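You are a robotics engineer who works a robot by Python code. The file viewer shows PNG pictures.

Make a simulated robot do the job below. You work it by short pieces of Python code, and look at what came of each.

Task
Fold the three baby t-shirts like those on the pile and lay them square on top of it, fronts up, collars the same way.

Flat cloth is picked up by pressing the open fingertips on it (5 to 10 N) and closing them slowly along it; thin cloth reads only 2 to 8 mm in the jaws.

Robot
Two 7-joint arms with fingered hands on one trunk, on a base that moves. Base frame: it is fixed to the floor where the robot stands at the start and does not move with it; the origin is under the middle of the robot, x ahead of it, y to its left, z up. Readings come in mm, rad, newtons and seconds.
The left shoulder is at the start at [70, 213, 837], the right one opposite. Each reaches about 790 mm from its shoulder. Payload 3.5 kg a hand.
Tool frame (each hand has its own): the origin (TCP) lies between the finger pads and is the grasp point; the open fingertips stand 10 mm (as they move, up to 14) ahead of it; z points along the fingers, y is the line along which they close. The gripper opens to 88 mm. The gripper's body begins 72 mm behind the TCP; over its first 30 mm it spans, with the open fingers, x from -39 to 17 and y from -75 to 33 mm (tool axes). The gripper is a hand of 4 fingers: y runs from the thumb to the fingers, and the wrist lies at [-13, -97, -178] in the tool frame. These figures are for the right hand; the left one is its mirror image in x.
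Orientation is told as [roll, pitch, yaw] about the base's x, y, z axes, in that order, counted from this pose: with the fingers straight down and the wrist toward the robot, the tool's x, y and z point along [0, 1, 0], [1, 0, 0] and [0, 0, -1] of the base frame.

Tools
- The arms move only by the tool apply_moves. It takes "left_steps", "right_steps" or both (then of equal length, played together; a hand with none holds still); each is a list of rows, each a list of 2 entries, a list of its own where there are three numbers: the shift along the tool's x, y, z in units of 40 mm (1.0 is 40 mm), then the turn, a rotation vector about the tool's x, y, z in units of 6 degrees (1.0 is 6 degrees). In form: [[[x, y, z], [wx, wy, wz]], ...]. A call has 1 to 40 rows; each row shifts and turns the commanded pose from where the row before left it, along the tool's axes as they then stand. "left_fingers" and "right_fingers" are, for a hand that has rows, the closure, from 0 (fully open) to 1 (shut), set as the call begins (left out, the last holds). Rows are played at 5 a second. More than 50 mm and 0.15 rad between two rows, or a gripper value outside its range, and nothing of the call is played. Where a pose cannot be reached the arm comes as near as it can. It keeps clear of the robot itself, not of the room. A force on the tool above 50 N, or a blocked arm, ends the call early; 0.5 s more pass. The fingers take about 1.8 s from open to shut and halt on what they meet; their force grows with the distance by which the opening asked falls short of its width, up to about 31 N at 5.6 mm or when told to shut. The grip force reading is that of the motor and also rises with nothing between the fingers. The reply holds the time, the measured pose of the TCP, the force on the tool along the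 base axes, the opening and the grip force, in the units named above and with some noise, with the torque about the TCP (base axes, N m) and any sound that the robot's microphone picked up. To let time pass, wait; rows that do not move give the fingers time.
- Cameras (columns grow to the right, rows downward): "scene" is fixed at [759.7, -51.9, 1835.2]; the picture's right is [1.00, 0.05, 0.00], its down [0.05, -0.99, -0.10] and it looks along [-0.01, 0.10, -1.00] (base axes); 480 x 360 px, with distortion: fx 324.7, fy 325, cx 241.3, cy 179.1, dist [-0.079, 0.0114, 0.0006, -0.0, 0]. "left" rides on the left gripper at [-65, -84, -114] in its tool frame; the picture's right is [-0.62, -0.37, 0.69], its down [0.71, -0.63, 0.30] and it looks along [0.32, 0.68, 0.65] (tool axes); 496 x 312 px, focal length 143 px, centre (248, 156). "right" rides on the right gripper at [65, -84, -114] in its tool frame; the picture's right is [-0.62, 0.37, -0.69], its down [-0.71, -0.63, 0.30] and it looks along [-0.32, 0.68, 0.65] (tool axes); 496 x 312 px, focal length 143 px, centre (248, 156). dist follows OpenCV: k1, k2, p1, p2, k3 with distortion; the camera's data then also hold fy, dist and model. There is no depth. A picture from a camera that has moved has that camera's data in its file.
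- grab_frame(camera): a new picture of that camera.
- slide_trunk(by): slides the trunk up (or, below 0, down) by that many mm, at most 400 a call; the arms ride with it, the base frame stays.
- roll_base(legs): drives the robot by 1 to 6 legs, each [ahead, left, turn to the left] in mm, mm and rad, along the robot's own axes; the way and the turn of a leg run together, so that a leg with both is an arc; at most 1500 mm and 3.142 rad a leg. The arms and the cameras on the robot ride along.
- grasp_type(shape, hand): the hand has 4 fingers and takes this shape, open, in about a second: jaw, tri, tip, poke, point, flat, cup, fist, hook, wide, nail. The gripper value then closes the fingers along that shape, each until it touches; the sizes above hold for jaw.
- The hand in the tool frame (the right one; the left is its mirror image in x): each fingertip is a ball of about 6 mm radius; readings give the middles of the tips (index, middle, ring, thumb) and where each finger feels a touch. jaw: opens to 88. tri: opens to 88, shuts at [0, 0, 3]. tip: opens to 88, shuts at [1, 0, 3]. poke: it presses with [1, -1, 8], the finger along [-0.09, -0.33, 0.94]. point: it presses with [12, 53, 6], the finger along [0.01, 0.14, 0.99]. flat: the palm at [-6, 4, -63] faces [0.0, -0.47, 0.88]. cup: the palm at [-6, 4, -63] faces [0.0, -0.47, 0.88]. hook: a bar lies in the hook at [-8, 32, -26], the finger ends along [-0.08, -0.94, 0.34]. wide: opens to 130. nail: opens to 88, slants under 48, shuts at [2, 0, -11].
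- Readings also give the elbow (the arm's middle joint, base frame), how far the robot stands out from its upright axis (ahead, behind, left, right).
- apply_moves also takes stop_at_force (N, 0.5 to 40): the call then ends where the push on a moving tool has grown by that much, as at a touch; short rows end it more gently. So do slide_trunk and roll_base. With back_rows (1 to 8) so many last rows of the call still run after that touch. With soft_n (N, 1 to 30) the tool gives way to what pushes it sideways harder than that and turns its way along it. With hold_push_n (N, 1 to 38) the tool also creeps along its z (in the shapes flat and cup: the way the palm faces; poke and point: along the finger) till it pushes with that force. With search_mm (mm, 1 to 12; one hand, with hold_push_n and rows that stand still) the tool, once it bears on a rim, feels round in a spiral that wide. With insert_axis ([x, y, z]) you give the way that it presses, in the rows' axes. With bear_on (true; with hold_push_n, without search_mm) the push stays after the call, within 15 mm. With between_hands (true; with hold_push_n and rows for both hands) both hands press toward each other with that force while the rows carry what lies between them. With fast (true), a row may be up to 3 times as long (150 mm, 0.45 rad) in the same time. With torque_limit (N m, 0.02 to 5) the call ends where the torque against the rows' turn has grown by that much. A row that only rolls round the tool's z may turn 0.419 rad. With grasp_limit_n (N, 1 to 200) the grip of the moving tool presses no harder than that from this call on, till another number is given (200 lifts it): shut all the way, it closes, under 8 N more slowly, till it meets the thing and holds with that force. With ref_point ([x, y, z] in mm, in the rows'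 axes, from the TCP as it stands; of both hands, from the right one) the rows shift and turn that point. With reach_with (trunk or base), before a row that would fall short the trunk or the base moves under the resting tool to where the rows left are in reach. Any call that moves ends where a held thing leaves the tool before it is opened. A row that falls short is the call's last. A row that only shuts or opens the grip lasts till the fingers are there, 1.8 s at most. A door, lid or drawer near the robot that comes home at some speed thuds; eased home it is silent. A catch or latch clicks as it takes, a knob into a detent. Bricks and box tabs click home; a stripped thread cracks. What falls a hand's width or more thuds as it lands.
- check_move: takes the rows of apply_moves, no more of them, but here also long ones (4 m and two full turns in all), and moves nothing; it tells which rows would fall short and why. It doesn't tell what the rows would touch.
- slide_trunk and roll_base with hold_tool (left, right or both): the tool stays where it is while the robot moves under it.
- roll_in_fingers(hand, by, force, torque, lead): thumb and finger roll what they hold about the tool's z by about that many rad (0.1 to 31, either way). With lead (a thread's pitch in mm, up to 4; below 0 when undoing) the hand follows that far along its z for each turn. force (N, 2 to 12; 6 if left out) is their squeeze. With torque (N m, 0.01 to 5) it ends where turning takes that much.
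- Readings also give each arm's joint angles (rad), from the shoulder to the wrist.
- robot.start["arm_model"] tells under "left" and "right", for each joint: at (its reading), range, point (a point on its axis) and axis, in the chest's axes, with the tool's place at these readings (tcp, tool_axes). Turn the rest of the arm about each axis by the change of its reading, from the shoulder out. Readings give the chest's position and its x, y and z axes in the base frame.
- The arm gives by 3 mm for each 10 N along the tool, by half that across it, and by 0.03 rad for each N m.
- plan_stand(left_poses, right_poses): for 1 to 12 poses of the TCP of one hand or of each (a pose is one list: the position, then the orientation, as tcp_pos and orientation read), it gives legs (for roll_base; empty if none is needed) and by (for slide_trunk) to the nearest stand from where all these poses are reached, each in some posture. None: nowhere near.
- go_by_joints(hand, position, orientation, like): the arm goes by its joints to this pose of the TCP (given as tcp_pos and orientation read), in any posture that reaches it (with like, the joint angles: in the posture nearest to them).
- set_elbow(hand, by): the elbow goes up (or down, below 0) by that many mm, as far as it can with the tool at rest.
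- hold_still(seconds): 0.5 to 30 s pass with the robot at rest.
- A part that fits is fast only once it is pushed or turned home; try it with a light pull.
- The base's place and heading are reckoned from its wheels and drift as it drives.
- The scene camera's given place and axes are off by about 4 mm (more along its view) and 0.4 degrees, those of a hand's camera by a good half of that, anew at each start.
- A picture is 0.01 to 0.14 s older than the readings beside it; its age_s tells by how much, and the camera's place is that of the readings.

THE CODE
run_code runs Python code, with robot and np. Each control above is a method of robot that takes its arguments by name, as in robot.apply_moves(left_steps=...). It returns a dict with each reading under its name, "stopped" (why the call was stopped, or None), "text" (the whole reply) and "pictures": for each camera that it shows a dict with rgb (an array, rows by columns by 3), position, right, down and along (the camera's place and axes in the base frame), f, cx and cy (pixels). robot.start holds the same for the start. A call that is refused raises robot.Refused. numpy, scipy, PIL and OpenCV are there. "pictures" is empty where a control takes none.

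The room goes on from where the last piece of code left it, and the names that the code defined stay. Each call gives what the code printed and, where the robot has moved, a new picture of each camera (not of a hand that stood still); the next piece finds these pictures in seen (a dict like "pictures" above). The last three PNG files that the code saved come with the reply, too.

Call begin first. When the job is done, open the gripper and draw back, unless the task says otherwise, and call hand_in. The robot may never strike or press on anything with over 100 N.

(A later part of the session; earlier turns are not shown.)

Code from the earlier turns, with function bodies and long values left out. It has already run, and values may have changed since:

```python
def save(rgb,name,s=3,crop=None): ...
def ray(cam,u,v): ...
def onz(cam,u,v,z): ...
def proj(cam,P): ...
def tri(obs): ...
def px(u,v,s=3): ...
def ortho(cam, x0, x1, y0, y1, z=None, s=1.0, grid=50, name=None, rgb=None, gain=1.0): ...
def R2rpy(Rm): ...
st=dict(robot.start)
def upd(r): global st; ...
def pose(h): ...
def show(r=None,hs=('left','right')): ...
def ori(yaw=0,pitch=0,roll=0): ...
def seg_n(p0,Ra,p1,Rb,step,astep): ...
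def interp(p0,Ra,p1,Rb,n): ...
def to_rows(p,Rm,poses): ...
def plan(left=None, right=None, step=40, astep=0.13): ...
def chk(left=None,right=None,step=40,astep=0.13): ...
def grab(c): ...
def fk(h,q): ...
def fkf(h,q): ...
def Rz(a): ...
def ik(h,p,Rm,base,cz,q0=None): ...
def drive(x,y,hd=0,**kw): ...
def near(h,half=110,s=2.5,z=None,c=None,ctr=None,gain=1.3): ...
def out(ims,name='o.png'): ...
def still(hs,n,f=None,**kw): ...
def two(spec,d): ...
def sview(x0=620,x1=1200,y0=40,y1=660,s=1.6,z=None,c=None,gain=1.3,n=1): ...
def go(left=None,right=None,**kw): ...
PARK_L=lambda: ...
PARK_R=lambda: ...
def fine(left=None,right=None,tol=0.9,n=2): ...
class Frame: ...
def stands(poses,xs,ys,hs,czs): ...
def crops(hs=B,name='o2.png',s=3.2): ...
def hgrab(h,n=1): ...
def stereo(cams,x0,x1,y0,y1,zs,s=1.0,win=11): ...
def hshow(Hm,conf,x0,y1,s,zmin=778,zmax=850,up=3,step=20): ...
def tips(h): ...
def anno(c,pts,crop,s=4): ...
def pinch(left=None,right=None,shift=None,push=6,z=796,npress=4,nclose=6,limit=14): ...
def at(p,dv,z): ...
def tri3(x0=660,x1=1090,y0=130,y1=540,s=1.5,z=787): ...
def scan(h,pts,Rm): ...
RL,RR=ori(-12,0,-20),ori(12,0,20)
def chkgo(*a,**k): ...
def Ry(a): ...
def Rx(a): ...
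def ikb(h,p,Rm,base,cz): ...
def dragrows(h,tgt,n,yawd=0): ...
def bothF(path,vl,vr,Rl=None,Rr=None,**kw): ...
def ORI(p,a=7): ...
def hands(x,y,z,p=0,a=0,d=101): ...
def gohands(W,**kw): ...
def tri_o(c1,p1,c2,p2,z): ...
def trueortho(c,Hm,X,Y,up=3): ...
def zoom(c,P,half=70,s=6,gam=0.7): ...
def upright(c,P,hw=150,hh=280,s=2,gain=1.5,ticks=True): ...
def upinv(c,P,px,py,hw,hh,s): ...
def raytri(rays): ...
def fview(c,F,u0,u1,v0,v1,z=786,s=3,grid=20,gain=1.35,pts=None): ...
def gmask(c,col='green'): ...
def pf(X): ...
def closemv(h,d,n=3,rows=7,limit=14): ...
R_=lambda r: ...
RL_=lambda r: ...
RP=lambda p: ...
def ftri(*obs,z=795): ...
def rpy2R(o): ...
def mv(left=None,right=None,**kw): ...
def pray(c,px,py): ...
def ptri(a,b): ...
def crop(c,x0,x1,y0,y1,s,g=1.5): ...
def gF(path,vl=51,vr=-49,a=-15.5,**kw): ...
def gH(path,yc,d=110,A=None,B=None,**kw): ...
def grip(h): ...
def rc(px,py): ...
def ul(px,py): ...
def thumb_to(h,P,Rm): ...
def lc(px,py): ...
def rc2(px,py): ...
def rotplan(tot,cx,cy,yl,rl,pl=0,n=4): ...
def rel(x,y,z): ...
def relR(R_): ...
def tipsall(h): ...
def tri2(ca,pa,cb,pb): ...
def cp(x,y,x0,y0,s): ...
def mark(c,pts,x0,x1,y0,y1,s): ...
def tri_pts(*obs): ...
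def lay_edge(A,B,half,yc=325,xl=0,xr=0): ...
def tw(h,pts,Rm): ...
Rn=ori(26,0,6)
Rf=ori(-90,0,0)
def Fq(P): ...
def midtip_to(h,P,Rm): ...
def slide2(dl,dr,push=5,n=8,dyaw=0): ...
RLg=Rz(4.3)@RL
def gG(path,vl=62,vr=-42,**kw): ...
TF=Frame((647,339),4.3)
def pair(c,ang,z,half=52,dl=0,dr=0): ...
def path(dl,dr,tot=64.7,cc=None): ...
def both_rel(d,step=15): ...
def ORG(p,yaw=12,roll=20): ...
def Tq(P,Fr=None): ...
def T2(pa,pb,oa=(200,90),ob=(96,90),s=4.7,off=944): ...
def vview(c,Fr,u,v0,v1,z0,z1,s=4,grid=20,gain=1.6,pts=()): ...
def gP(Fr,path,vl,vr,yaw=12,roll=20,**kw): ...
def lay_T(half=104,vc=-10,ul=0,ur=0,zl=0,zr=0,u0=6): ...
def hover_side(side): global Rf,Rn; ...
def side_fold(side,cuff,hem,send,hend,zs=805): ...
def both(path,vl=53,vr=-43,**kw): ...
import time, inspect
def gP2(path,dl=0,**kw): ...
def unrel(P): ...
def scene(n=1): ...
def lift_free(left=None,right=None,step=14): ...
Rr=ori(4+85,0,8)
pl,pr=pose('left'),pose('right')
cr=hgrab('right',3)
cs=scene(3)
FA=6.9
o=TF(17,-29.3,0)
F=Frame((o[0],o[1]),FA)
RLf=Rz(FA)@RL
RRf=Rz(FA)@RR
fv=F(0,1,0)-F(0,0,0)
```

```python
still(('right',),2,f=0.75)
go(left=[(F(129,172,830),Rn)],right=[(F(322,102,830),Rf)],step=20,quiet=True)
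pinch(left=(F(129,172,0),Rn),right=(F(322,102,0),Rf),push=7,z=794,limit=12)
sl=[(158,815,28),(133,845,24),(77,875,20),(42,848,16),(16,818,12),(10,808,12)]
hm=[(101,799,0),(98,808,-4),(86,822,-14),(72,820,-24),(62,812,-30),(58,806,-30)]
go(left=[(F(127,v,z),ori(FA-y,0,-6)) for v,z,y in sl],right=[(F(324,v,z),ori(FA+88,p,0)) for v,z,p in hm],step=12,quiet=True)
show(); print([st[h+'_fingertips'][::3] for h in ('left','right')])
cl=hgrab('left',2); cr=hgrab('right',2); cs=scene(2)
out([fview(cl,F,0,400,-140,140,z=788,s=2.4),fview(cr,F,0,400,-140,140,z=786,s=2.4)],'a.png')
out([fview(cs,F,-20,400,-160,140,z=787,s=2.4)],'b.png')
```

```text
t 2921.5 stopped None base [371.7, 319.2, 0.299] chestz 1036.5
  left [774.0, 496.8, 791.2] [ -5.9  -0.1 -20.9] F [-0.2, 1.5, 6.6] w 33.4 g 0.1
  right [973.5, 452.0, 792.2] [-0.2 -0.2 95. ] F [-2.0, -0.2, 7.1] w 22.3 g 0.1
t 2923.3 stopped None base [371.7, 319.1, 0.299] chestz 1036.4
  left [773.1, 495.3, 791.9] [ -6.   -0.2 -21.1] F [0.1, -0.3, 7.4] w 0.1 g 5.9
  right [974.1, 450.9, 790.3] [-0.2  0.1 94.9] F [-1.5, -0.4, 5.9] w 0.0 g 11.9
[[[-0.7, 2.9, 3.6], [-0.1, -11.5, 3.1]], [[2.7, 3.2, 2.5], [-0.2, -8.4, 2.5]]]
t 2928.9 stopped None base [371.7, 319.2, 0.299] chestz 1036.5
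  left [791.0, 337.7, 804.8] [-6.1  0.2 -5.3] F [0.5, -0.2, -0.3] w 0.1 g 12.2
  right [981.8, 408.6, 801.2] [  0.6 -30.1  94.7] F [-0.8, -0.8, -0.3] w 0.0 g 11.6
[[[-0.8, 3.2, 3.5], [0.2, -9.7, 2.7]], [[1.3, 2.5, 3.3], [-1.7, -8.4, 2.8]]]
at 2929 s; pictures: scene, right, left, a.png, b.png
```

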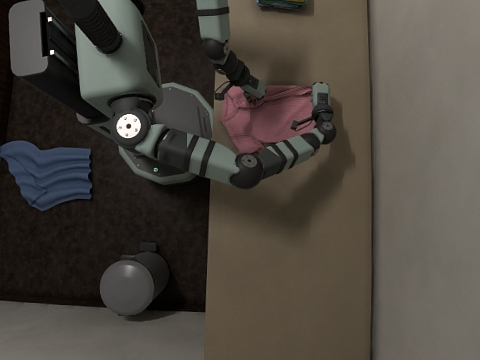

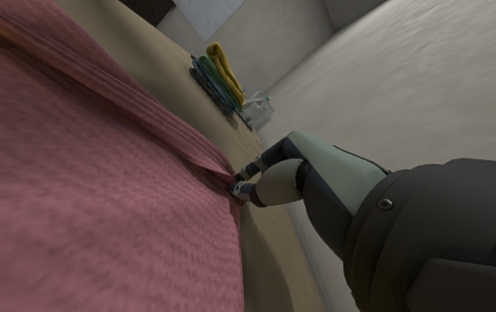

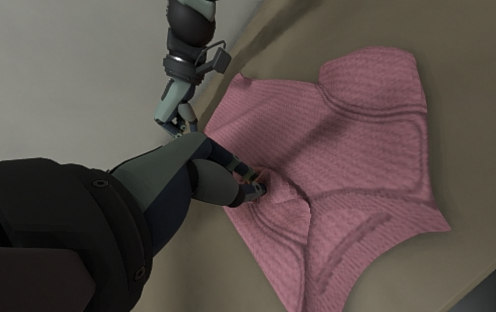

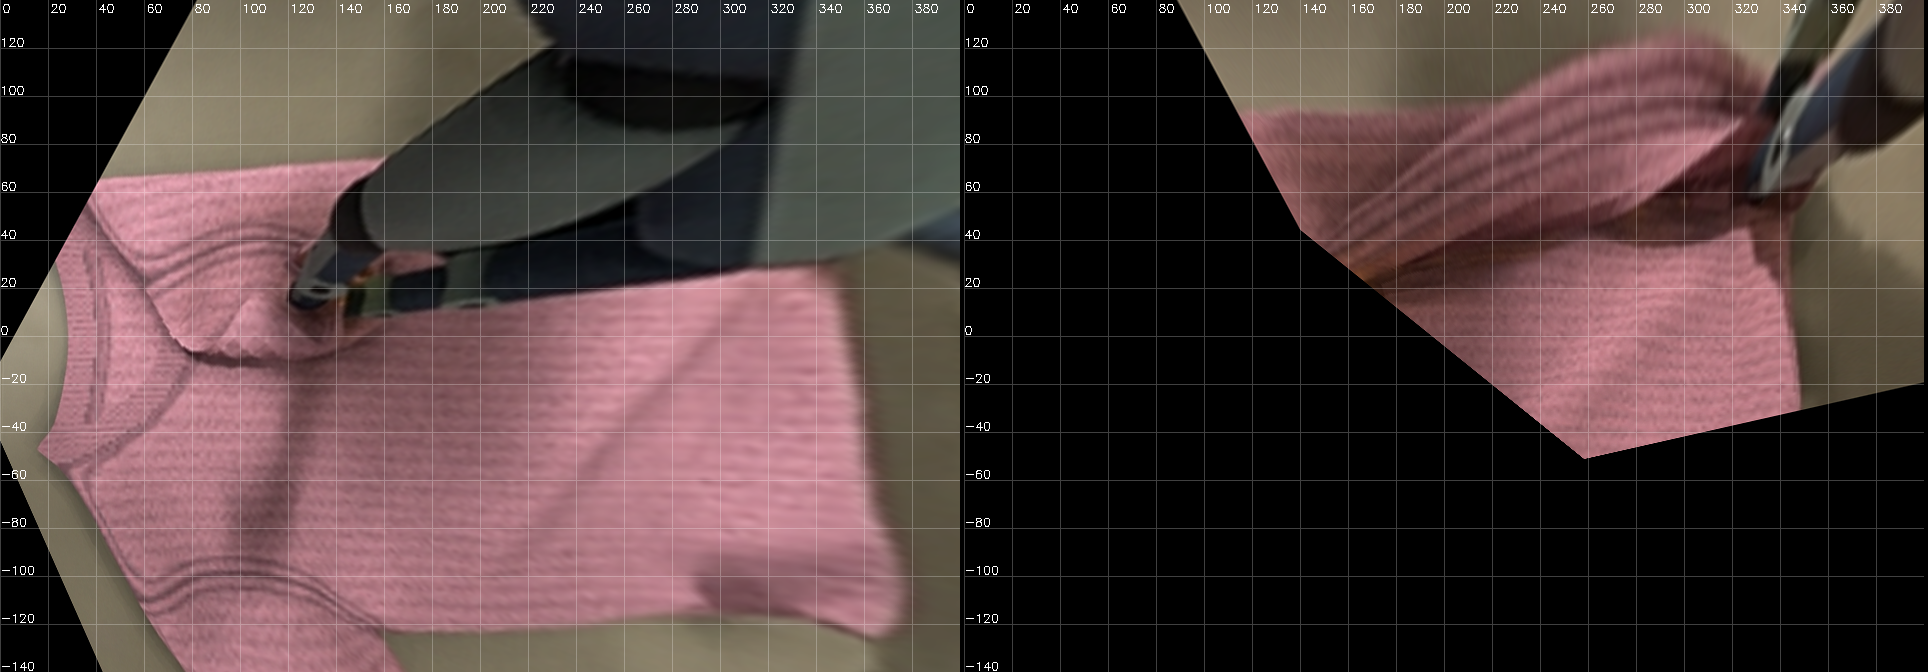

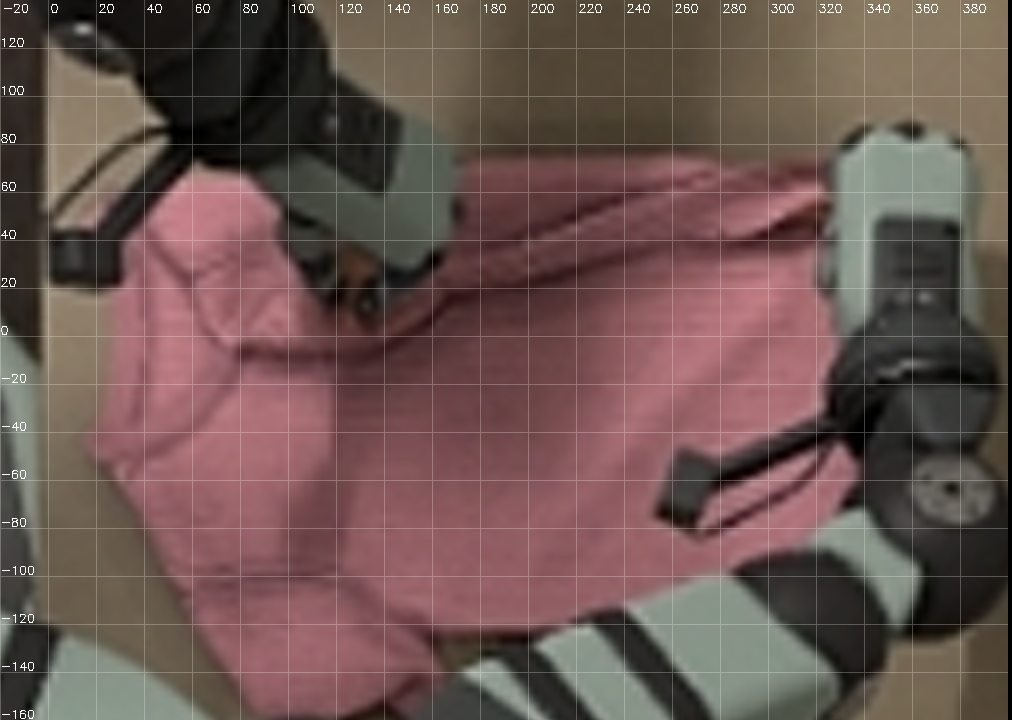

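```python
pl,pr=pose('left'),pose('right')
go(left=[(pl[0]+[0,0,3],pl[1])],right=[(pr[0]-fv*3+[0,0,7],pr[1])],step=3,quiet=True)
still(('left','right'),5,f={'left':0.62,'right':0.7})
pl,pr=pose('left'),pose('right')
lift_free(left=[(pl[0]+[0,0,12],pl[1]),(pl[0]+[0,0,45],pl[1])],right=[(pr[0]-fv*18+[0,0,14],pr[1]),(pr[0]-fv*20+[0,0,45],pr[1])],step=10)
go(left=[(F(170,110,870),ori(FA-25,0,-10))],right=[(F(360,85,860),ori(FA+80,0,0))],step=25,quiet=True); show()
cl=hgrab('left',3); cr=hgrab('right',3)
out([fview(cl,F,0,400,-140,140,z=790,s=2.4),fview(cr,F,160,400,-60,140,z=790,s=3.4)],'a.png')
```

```text
t 2935.5 stopped None base [371.7, 319.2, 0.299] chestz 1036.8
  left [821.6, 441.5, 868.8] [ -9.9  -0.1 -18. ] F [-0.4, -0.3, 0.2] w 33.6 g 0.0
  right [1011.5, 440.2, 859.8] [-0.5  0.1 86.8] F [0.7, 0.4, -0.1] w 27.5 g 0.0
at 2936 s; pictures: scene, right, left, a.png
```

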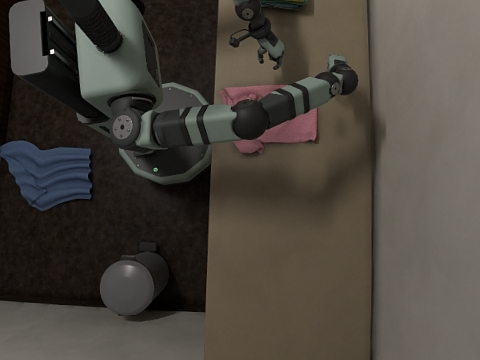

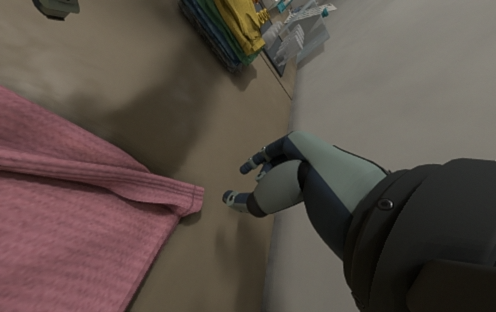

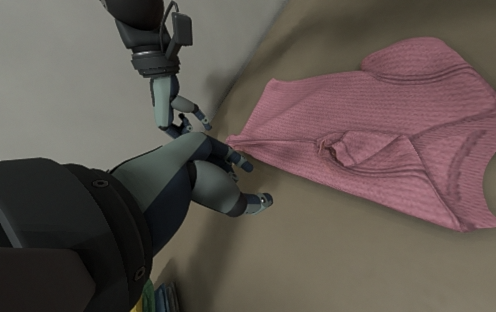

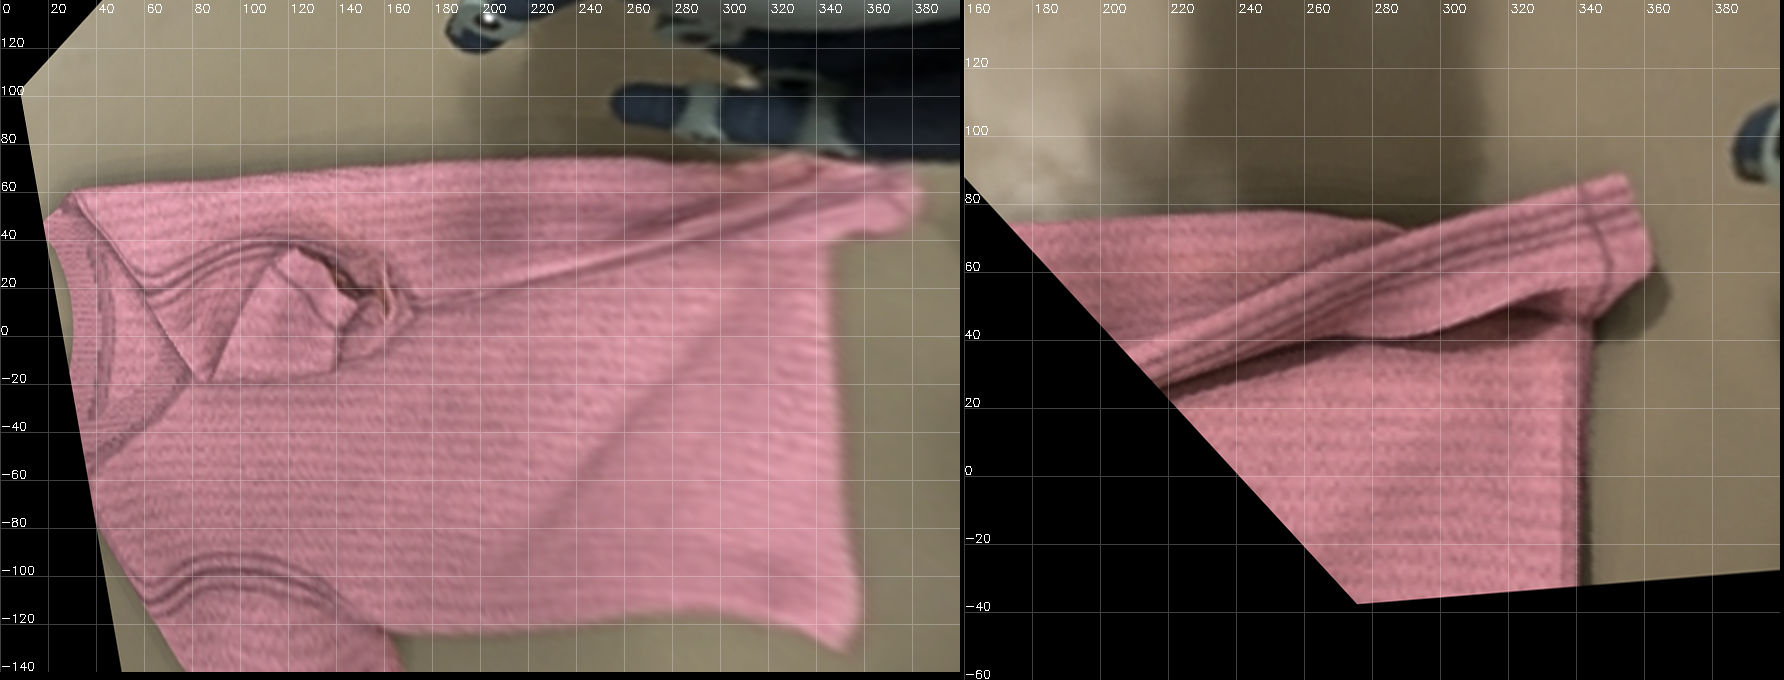

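```python
Ra=ori(FA-25,-20,-8); Rb=ori(FA+88,-18,0)
still(('left','right'),2,f=0.6)
go(left=tw('left',[F(132,62,830),F(132,58,802)],Ra),right=tw('right',[F(332,108,830),F(332,104,804)],Rb),step=15,quiet=True)
go(left=tw('left',[F(132,25,801),F(131,-10,801),F(128,-48,800)],Ra),right=tw('right',[F(332,72,804),F(332,42,803),F(332,8,800)],Rb),step=8,quiet=True); show()
pl,pr=pose('left'),pose('right')
lift_free(left=[(pl[0]+[0,0,40],pl[1])],right=[(pr[0]+[0,0,40],pr[1])],step=14)
go(left=[(F(170,110,870),ori(FA-25,0,-10))],right=[(F(360,85,860),ori(FA+80,0,0))],step=25,quiet=True); show()
cl=hgrab('left',3); cr=hgrab('right',3)
out([fview(cl,F,0,400,-140,140,z=790,s=2.4),fview(cr,F,160,400,-60,140,z=790,s=3.4)],'a.png')
```

```text
t 2942.7 stopped None base [371.7, 319.2, 0.299] chestz 1041.8
  left [821.7, 273.1, 811.5] [ -8.1 -20.  -18. ] F [-0.3, -0.4, 0.5] w 34.9 g 0.1
  right [992.0, 379.5, 808.3] [  0.2 -17.6  94.9] F [-0.1, 0.2, 0.0] w 35.2 g 0.0
t 2945.8 stopped None base [371.7, 319.2, 0.299] chestz 1033.0
  left [820.1, 440.5, 870.1] [-10.    0.1 -18. ] F [0.5, -1.2, -0.5] w 34.9 g 0.0
  right [1013.5, 440.0, 859.7] [-0.1 -0.2 87. ] F [-0.7, -0.1, -0.1] w 35.2 g 0.0
at 2946 s; pictures: scene, right, a.png
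```

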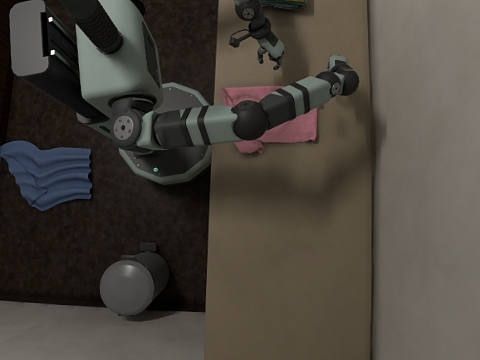

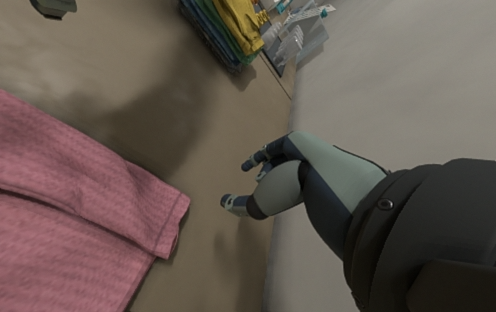

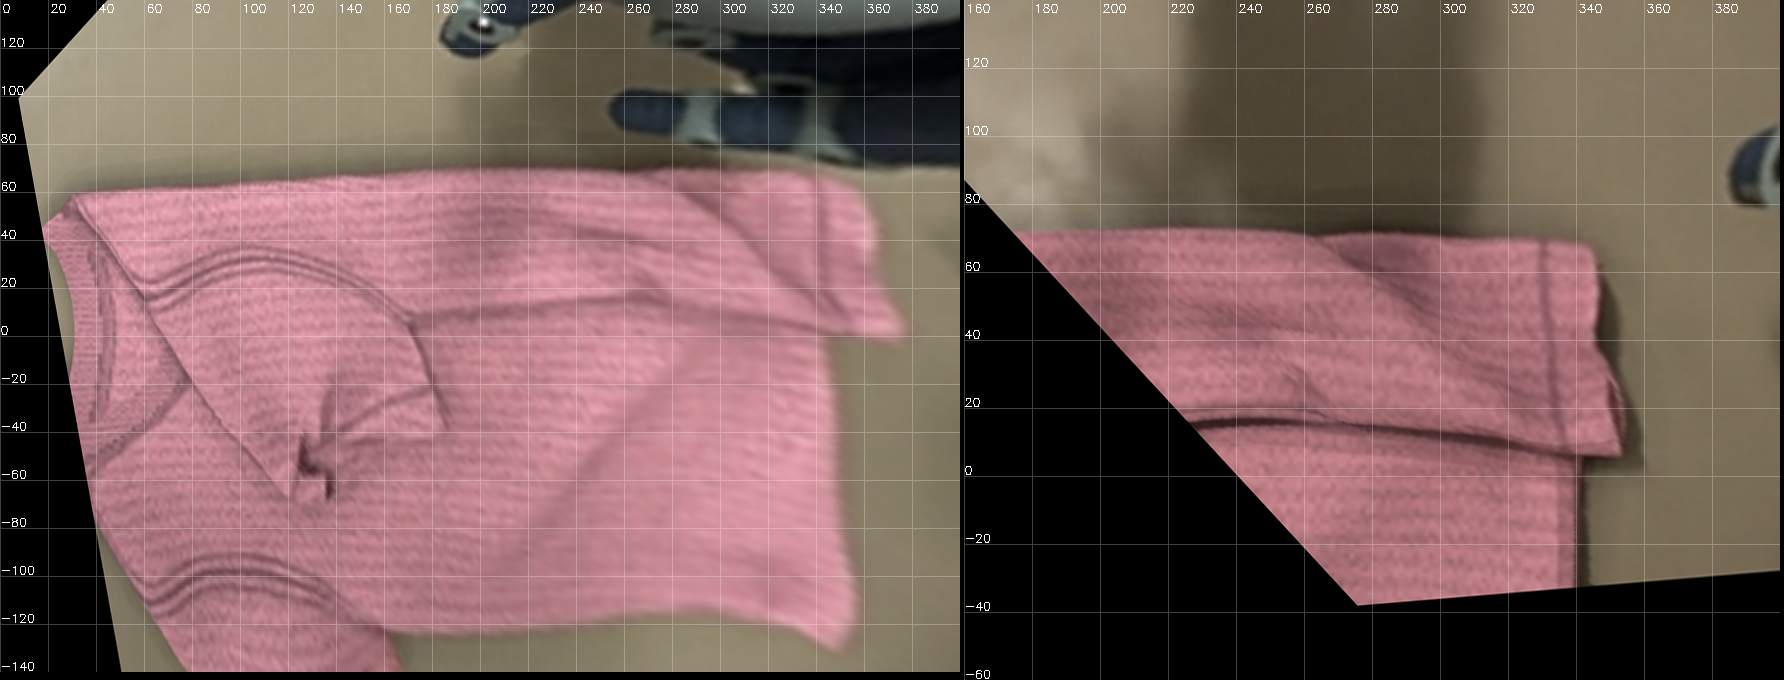

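```python
go(left=[(F(260,90,930),RLf)],right=[(F(200,-120,930),RRf)],step=30,quiet=True)
hover_side('right')
cs=scene(3); cl=hgrab('left',3)
out([fview(cs,F,-20,400,-200,120,z=786,s=2.2),crop(cl,190,380,100,260,5)],'b.png')
```

```text
base [378.1, 262.5, -0.074] None
t 2955.3 stopped None base [378.1, 262.5, -0.073] chestz 1034.0
  left [1019.9, 249.6, 839.3] [  0.    0.1 -81.1] F [-1.4, 0.2, 0.9] w 21.2 g 0.0
  right [813.5, 151.7, 840.7] [ 5.9 -0.1 35. ] F [1.0, 0.1, -0.6] w 34.4 g 0.0
at 2955 s; pictures: scene, right, left, a.png, b.png
```

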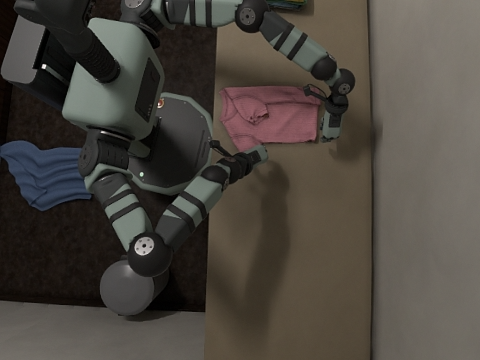

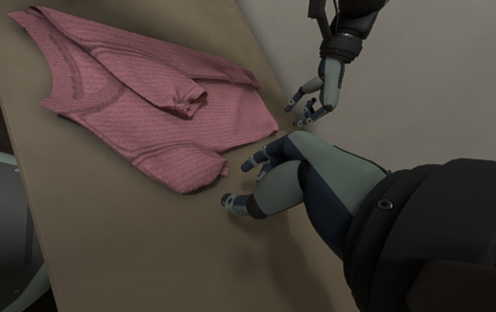

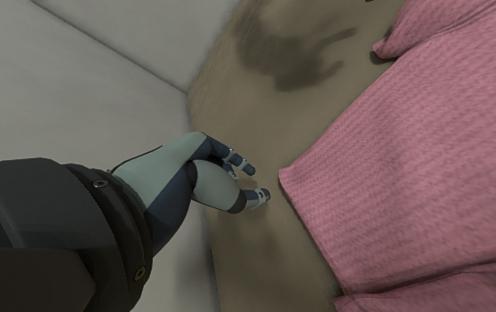

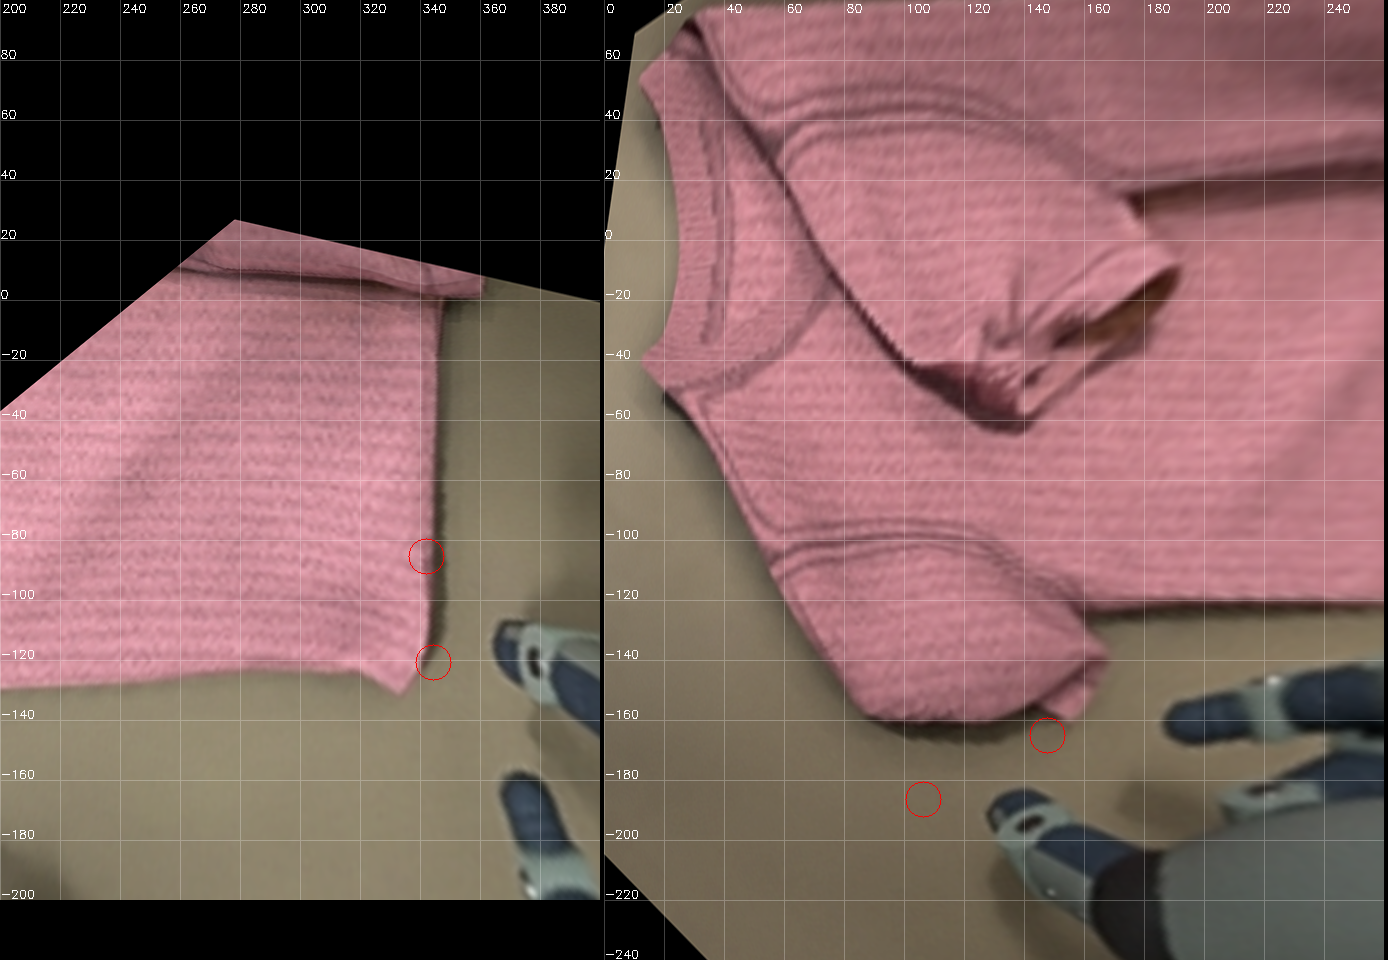

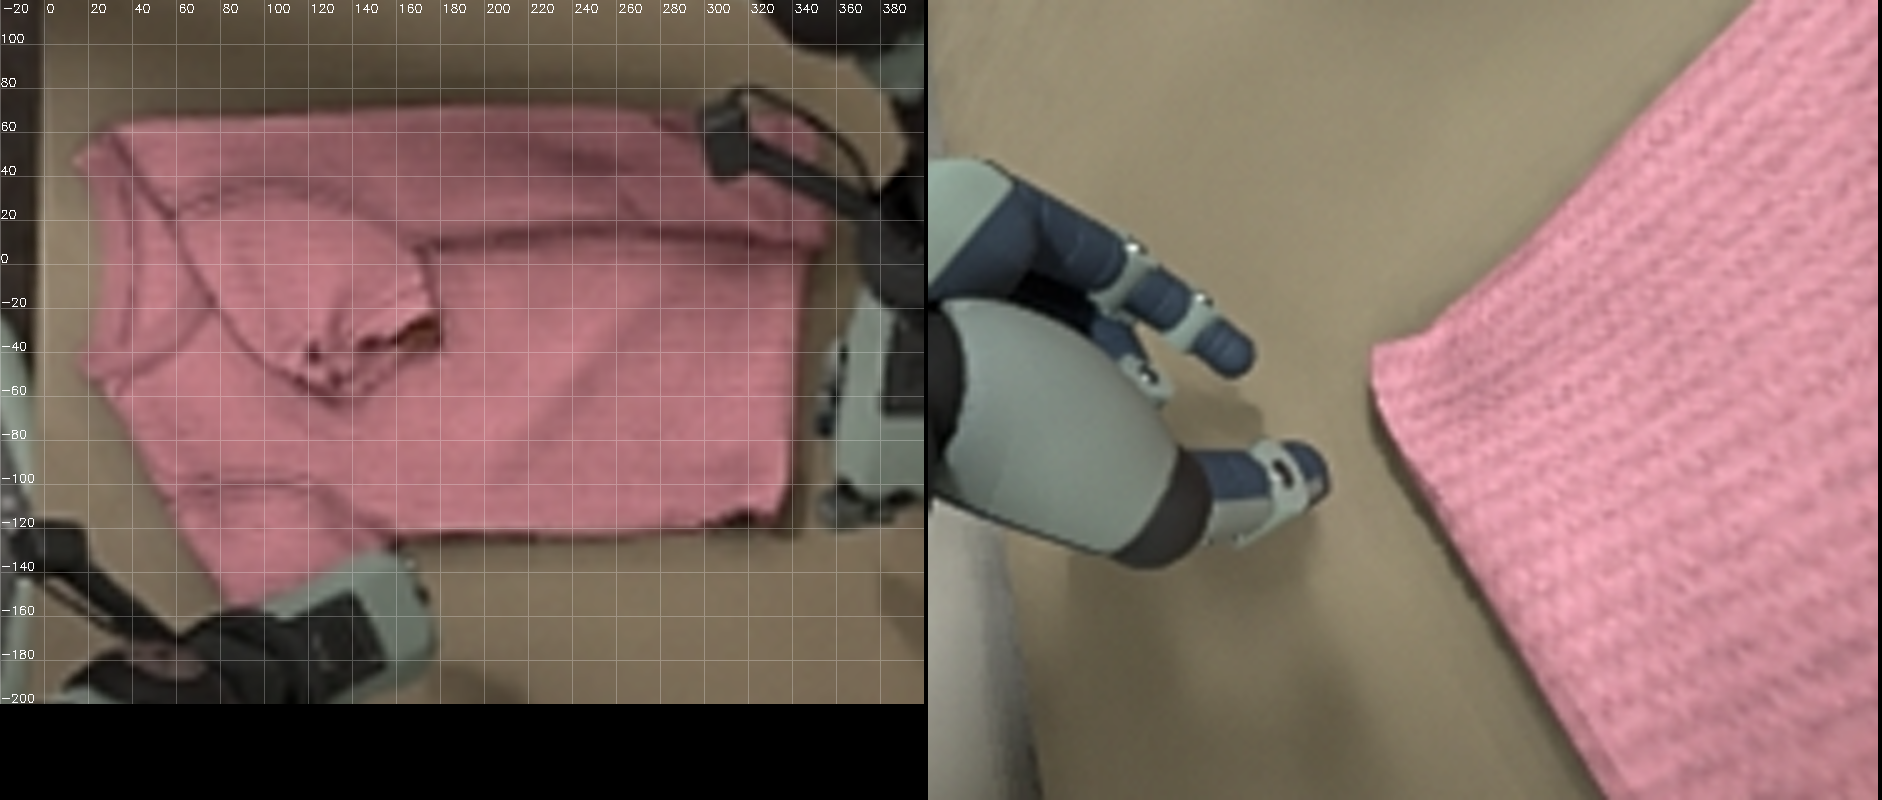

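```python
Rn=ori(FA+10,0,6)
still(('left','right'),2,f={'left':0.75,'right':0.64})
go(left=[(F(320,-97,830),Rf)],right=[(F(113,-146,830),Rn)],step=20,quiet=True)
pinch(right=(F(113,-146,0),Rn),left=(F(320,-97,0),Rf),push=7,z=795,limit=12)
sl=[(-142,810,6),(-128,832,6),(-98,850,4),(-70,848,0),(-50,830,-4),(-43,814,-4)]
hm=[(-96,799,0),(-93,808,-4),(-83,820,-14),(-70,819,-24),(-61,812,-30),(-57,807,-30)]
go(right=[(F(112,v,z),ori(FA+8,0,r)) for v,z,r in sl],left=[(F(322,v,z),ori(FA-88,p,0)) for v,z,p in hm],step=10,quiet=True)
show(); print([st[h+'_fingertips'][::3] for h in ('left','right')])
cl=hgrab('left',2); cr=hgrab('right',2); cs=scene(2)
out([fview(cr,F,0,400,-140,140,z=790,s=2.4),fview(cl,F,0,400,-140,140,z=788,s=2.4)],'a.png')
out([fview(cs,F,-20,400,-160,140,z=790,s=2.4)],'b.png')
```

```text
t 2960.1 stopped None base [378.1, 262.5, -0.073] chestz 1031.9
  left [993.9, 252.2, 792.8] [  0.2  -0.3 -81.1] F [0.7, -0.2, 6.4] w 21.5 g 0.0
  right [795.1, 180.0, 792.5] [ 6.5 -0.5 16.7] F [-0.5, -1.3, 7.4] w 30.6 g 0.1
t 2961.8 stopped None base [378.1, 262.5, -0.073] chestz 1031.9
  left [994.0, 252.1, 792.6] [  0.1  -0.4 -81.1] F [0.4, 1.0, 7.0] w 0.0 g 11.4
  right [795.4, 180.6, 793.8] [ 6.6 -0.5 16.7] F [0.5, -0.4, 8.3] w 1.3 g 0.1
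[[[-2.2, 0.8, 3.1], [0.7, -11.8, 3.0]], [[1.1, 8.7, 3.9], [-0.4, -8.8, 2.7]]]
t 2966.5 stopped None base [378.1, 262.5, -0.073] chestz 1032.7
  left [992.9, 292.2, 802.6] [ -0.2 -29.7 -80.9] F [1.1, -1.2, 0.3] w 0.0 g 12.1
  right [781.7, 281.4, 809.2] [-4.4  0.4 15.1] F [0.3, -0.6, -0.1] w 0.3 g 12.3
[[[-2.1, 1.8, 2.3], [1.8, -8.9, 3.3]], [[0.3, 8.7, 4.4], [-2.5, -4.3, 4.0]]]
at 2967 s; pictures: scene, right, left, a.png, b.png
```

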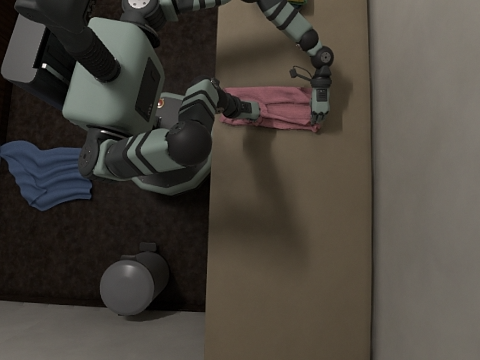

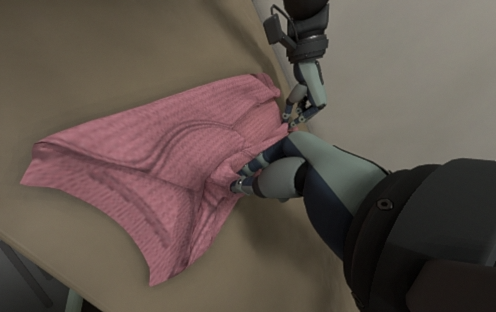

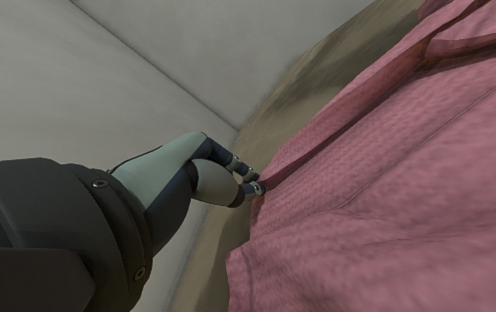

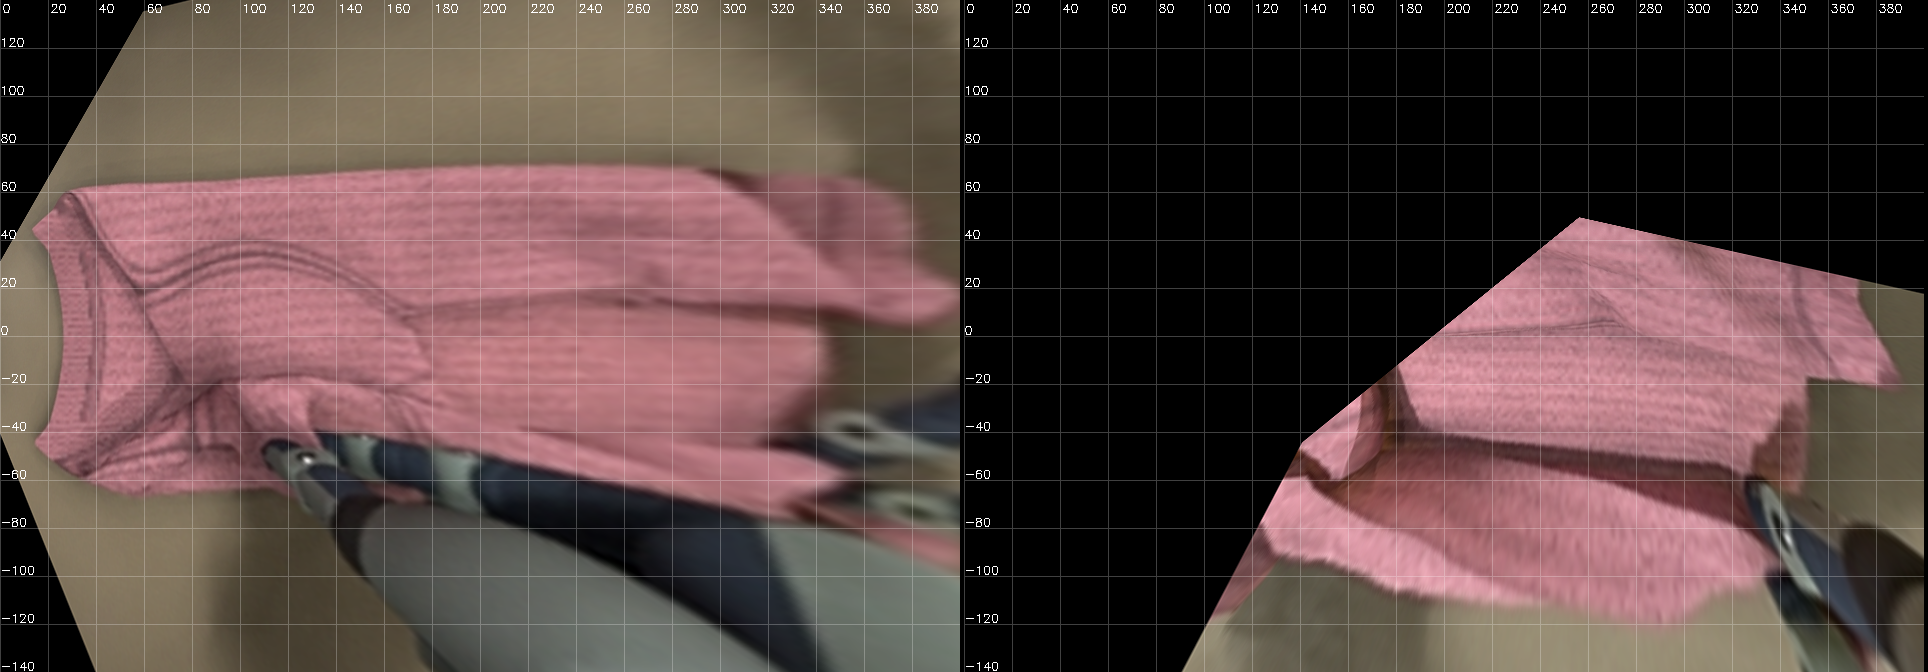

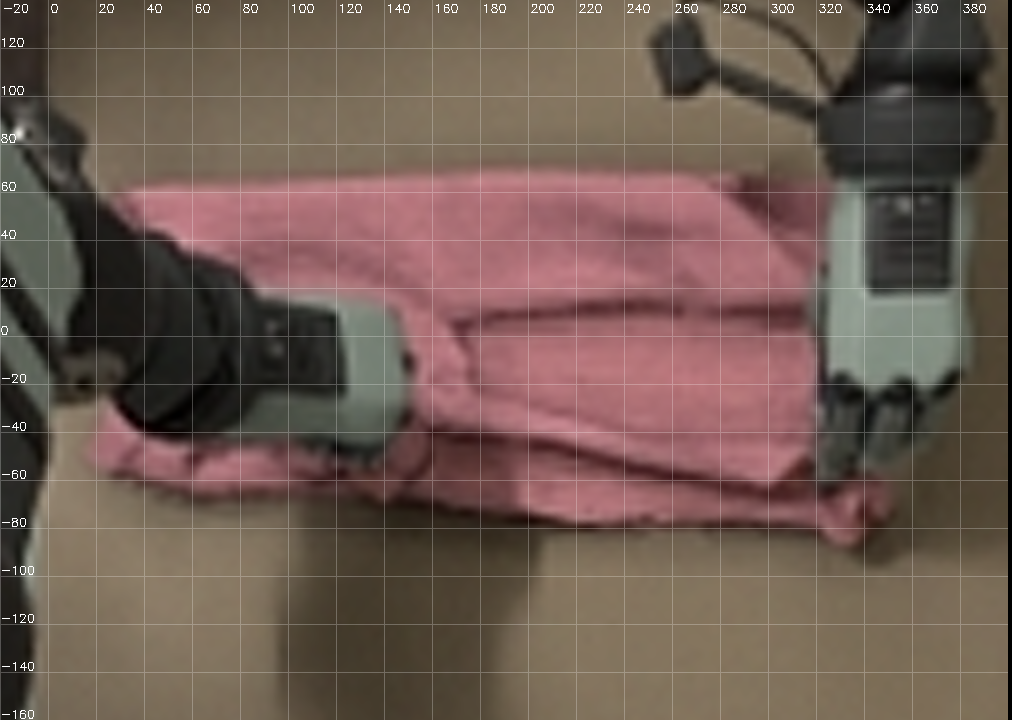

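```python
pl,pr=pose('left'),pose('right')
go(left=[(pl[0]+fv*4+[0,0,6],pl[1])],right=[(pr[0]+[0,0,3],pr[1])],step=3,quiet=True)
still(('left','right'),5,f={'left':0.7,'right':0.62})
pl,pr=pose('left'),pose('right')
lift_free(left=[(pl[0]+fv*12+[0,0,16],pl[1]),(pl[0]+fv*14+[0,0,48],pl[1])],right=[(pr[0]+[0,0,14],pr[1]),(pr[0]+[0,0,50],pr[1])],step=10)
go(left=[(F(355,-110,865),ori(FA-75,0,0))],right=[(F(190,-125,865),ori(FA+25,0,10))],step=25,quiet=True); show()
cl=hgrab('left',3); cr=hgrab('right',3); cs=scene(3)
out([fview(cr,F,0,400,-120,100,z=795,s=2.6),fview(cl,F,160,400,-120,60,z=795,s=3.4)],'a.png')
out([crop(cr,40,290,60,230,4.5,1.7),fview(cs,F,0,380,-120,100,z=795,s=2.2)],'b.png')
```

```text
t 2973.0 stopped None base [378.1, 262.5, -0.073] chestz 1034.5
  left [1029.8, 242.6, 863.9] [  0.   -0.3 -68.1] F [0.1, 0.8, 0.3] w 27.1 g 0.1
  right [869.7, 209.1, 864.6] [10.1  0.2 31.6] F [-0.4, -0.5, -0.1] w 33.6 g 0.1
at 2973 s; pictures: scene, right, left, a.png, b.png
```

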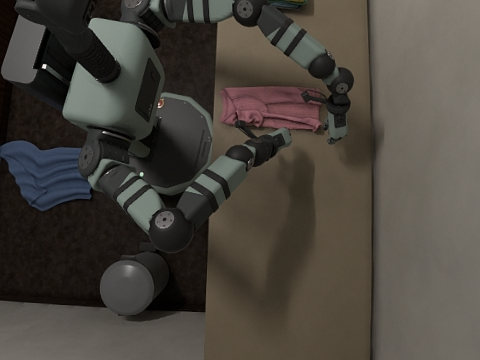

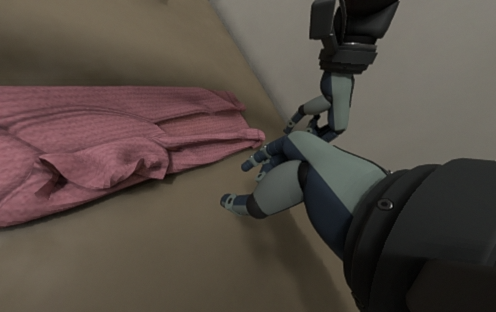

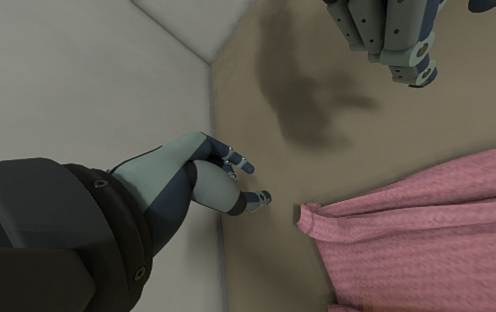

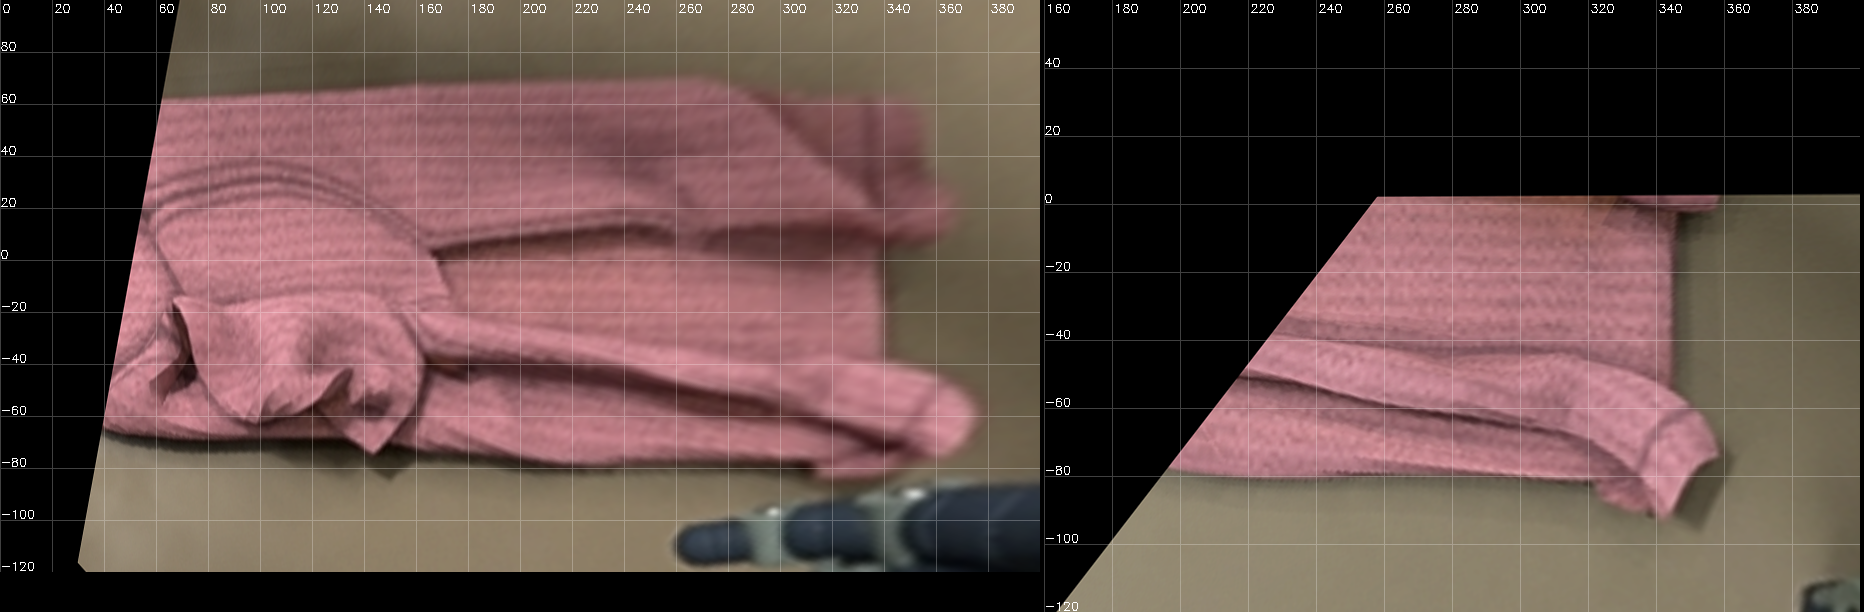

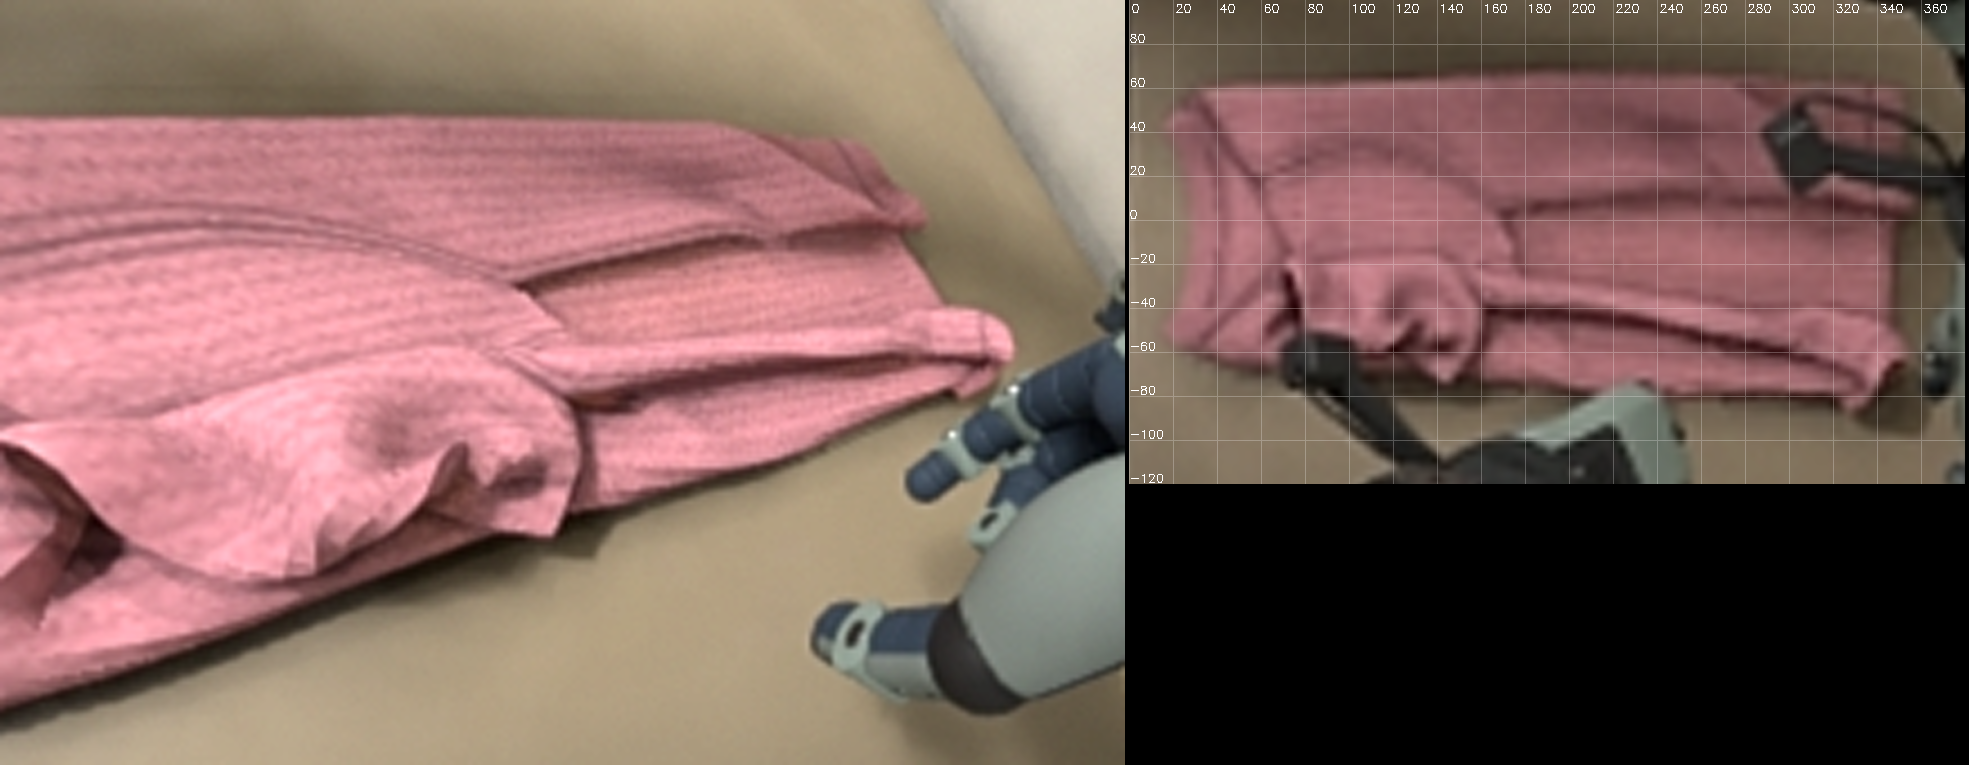

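```python
Ra=ori(FA+25,-20,8); Rb=ori(FA-88,-18,0)
still(('left','right'),2,f=0.6)
go(right=tw('right',[F(128,-100,835),F(128,-96,809)],Ra),left=tw('left',[F(327,-118,830),F(327,-114,804)],Rb),step=15,quiet=True)
go(right=tw('right',[F(128,-55,809),F(128,-15,811),F(128,40,810)],Ra),left=tw('left',[F(327,-78,804),F(327,-42,803),F(327,-2,802)],Rb),step=8,quiet=True); show()
pl,pr=pose('left'),pose('right')
lift_free(left=[(pl[0]+[0,0,40],pl[1])],right=[(pr[0]+[0,0,45],pr[1])],step=14)
go(left=[(F(355,-110,865),ori(FA-75,0,0))],right=[(F(170,-135,875),ori(FA+25,0,10))],step=25,quiet=True); show()
cl=hgrab('left',3); cr=hgrab('right',3); cs=scene(3)
out([fview(cr,F,0,400,-120,100,z=795,s=2.6),fview(cl,F,160,400,-120,60,z=795,s=3.4)],'a.png')
out([crop(cr,40,290,40,210,4.5,1.7),fview(cs,F,0,380,-120,100,z=795,s=2.2)],'b.png')
```

```text
t 2981.2 stopped None base [378.1, 262.5, -0.073] chestz 1034.3
  left [992.7, 325.6, 811.6] [ -0.1 -17.9 -81.3] F [0.5, -0.3, 0.5] w 34.9 g 0.1
  right [806.2, 378.4, 819.7] [  8.  -19.8  32.1] F [0.5, 0.0, 0.3] w 34.9 g 0.1
t 2985.4 stopped None base [378.1, 262.5, -0.073] chestz 1032.7
  left [1032.2, 243.8, 863.9] [ -0.1   0.2 -68.1] F [-0.2, 0.3, 0.0] w 34.9 g 0.1
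  right [851.0, 196.3, 874.5] [10.  -0.5 31.9] F [-0.4, -0.6, 0.3] w 34.9 g 0.0
at 2985 s; pictures: scene, right, left, a.png, b.png
```

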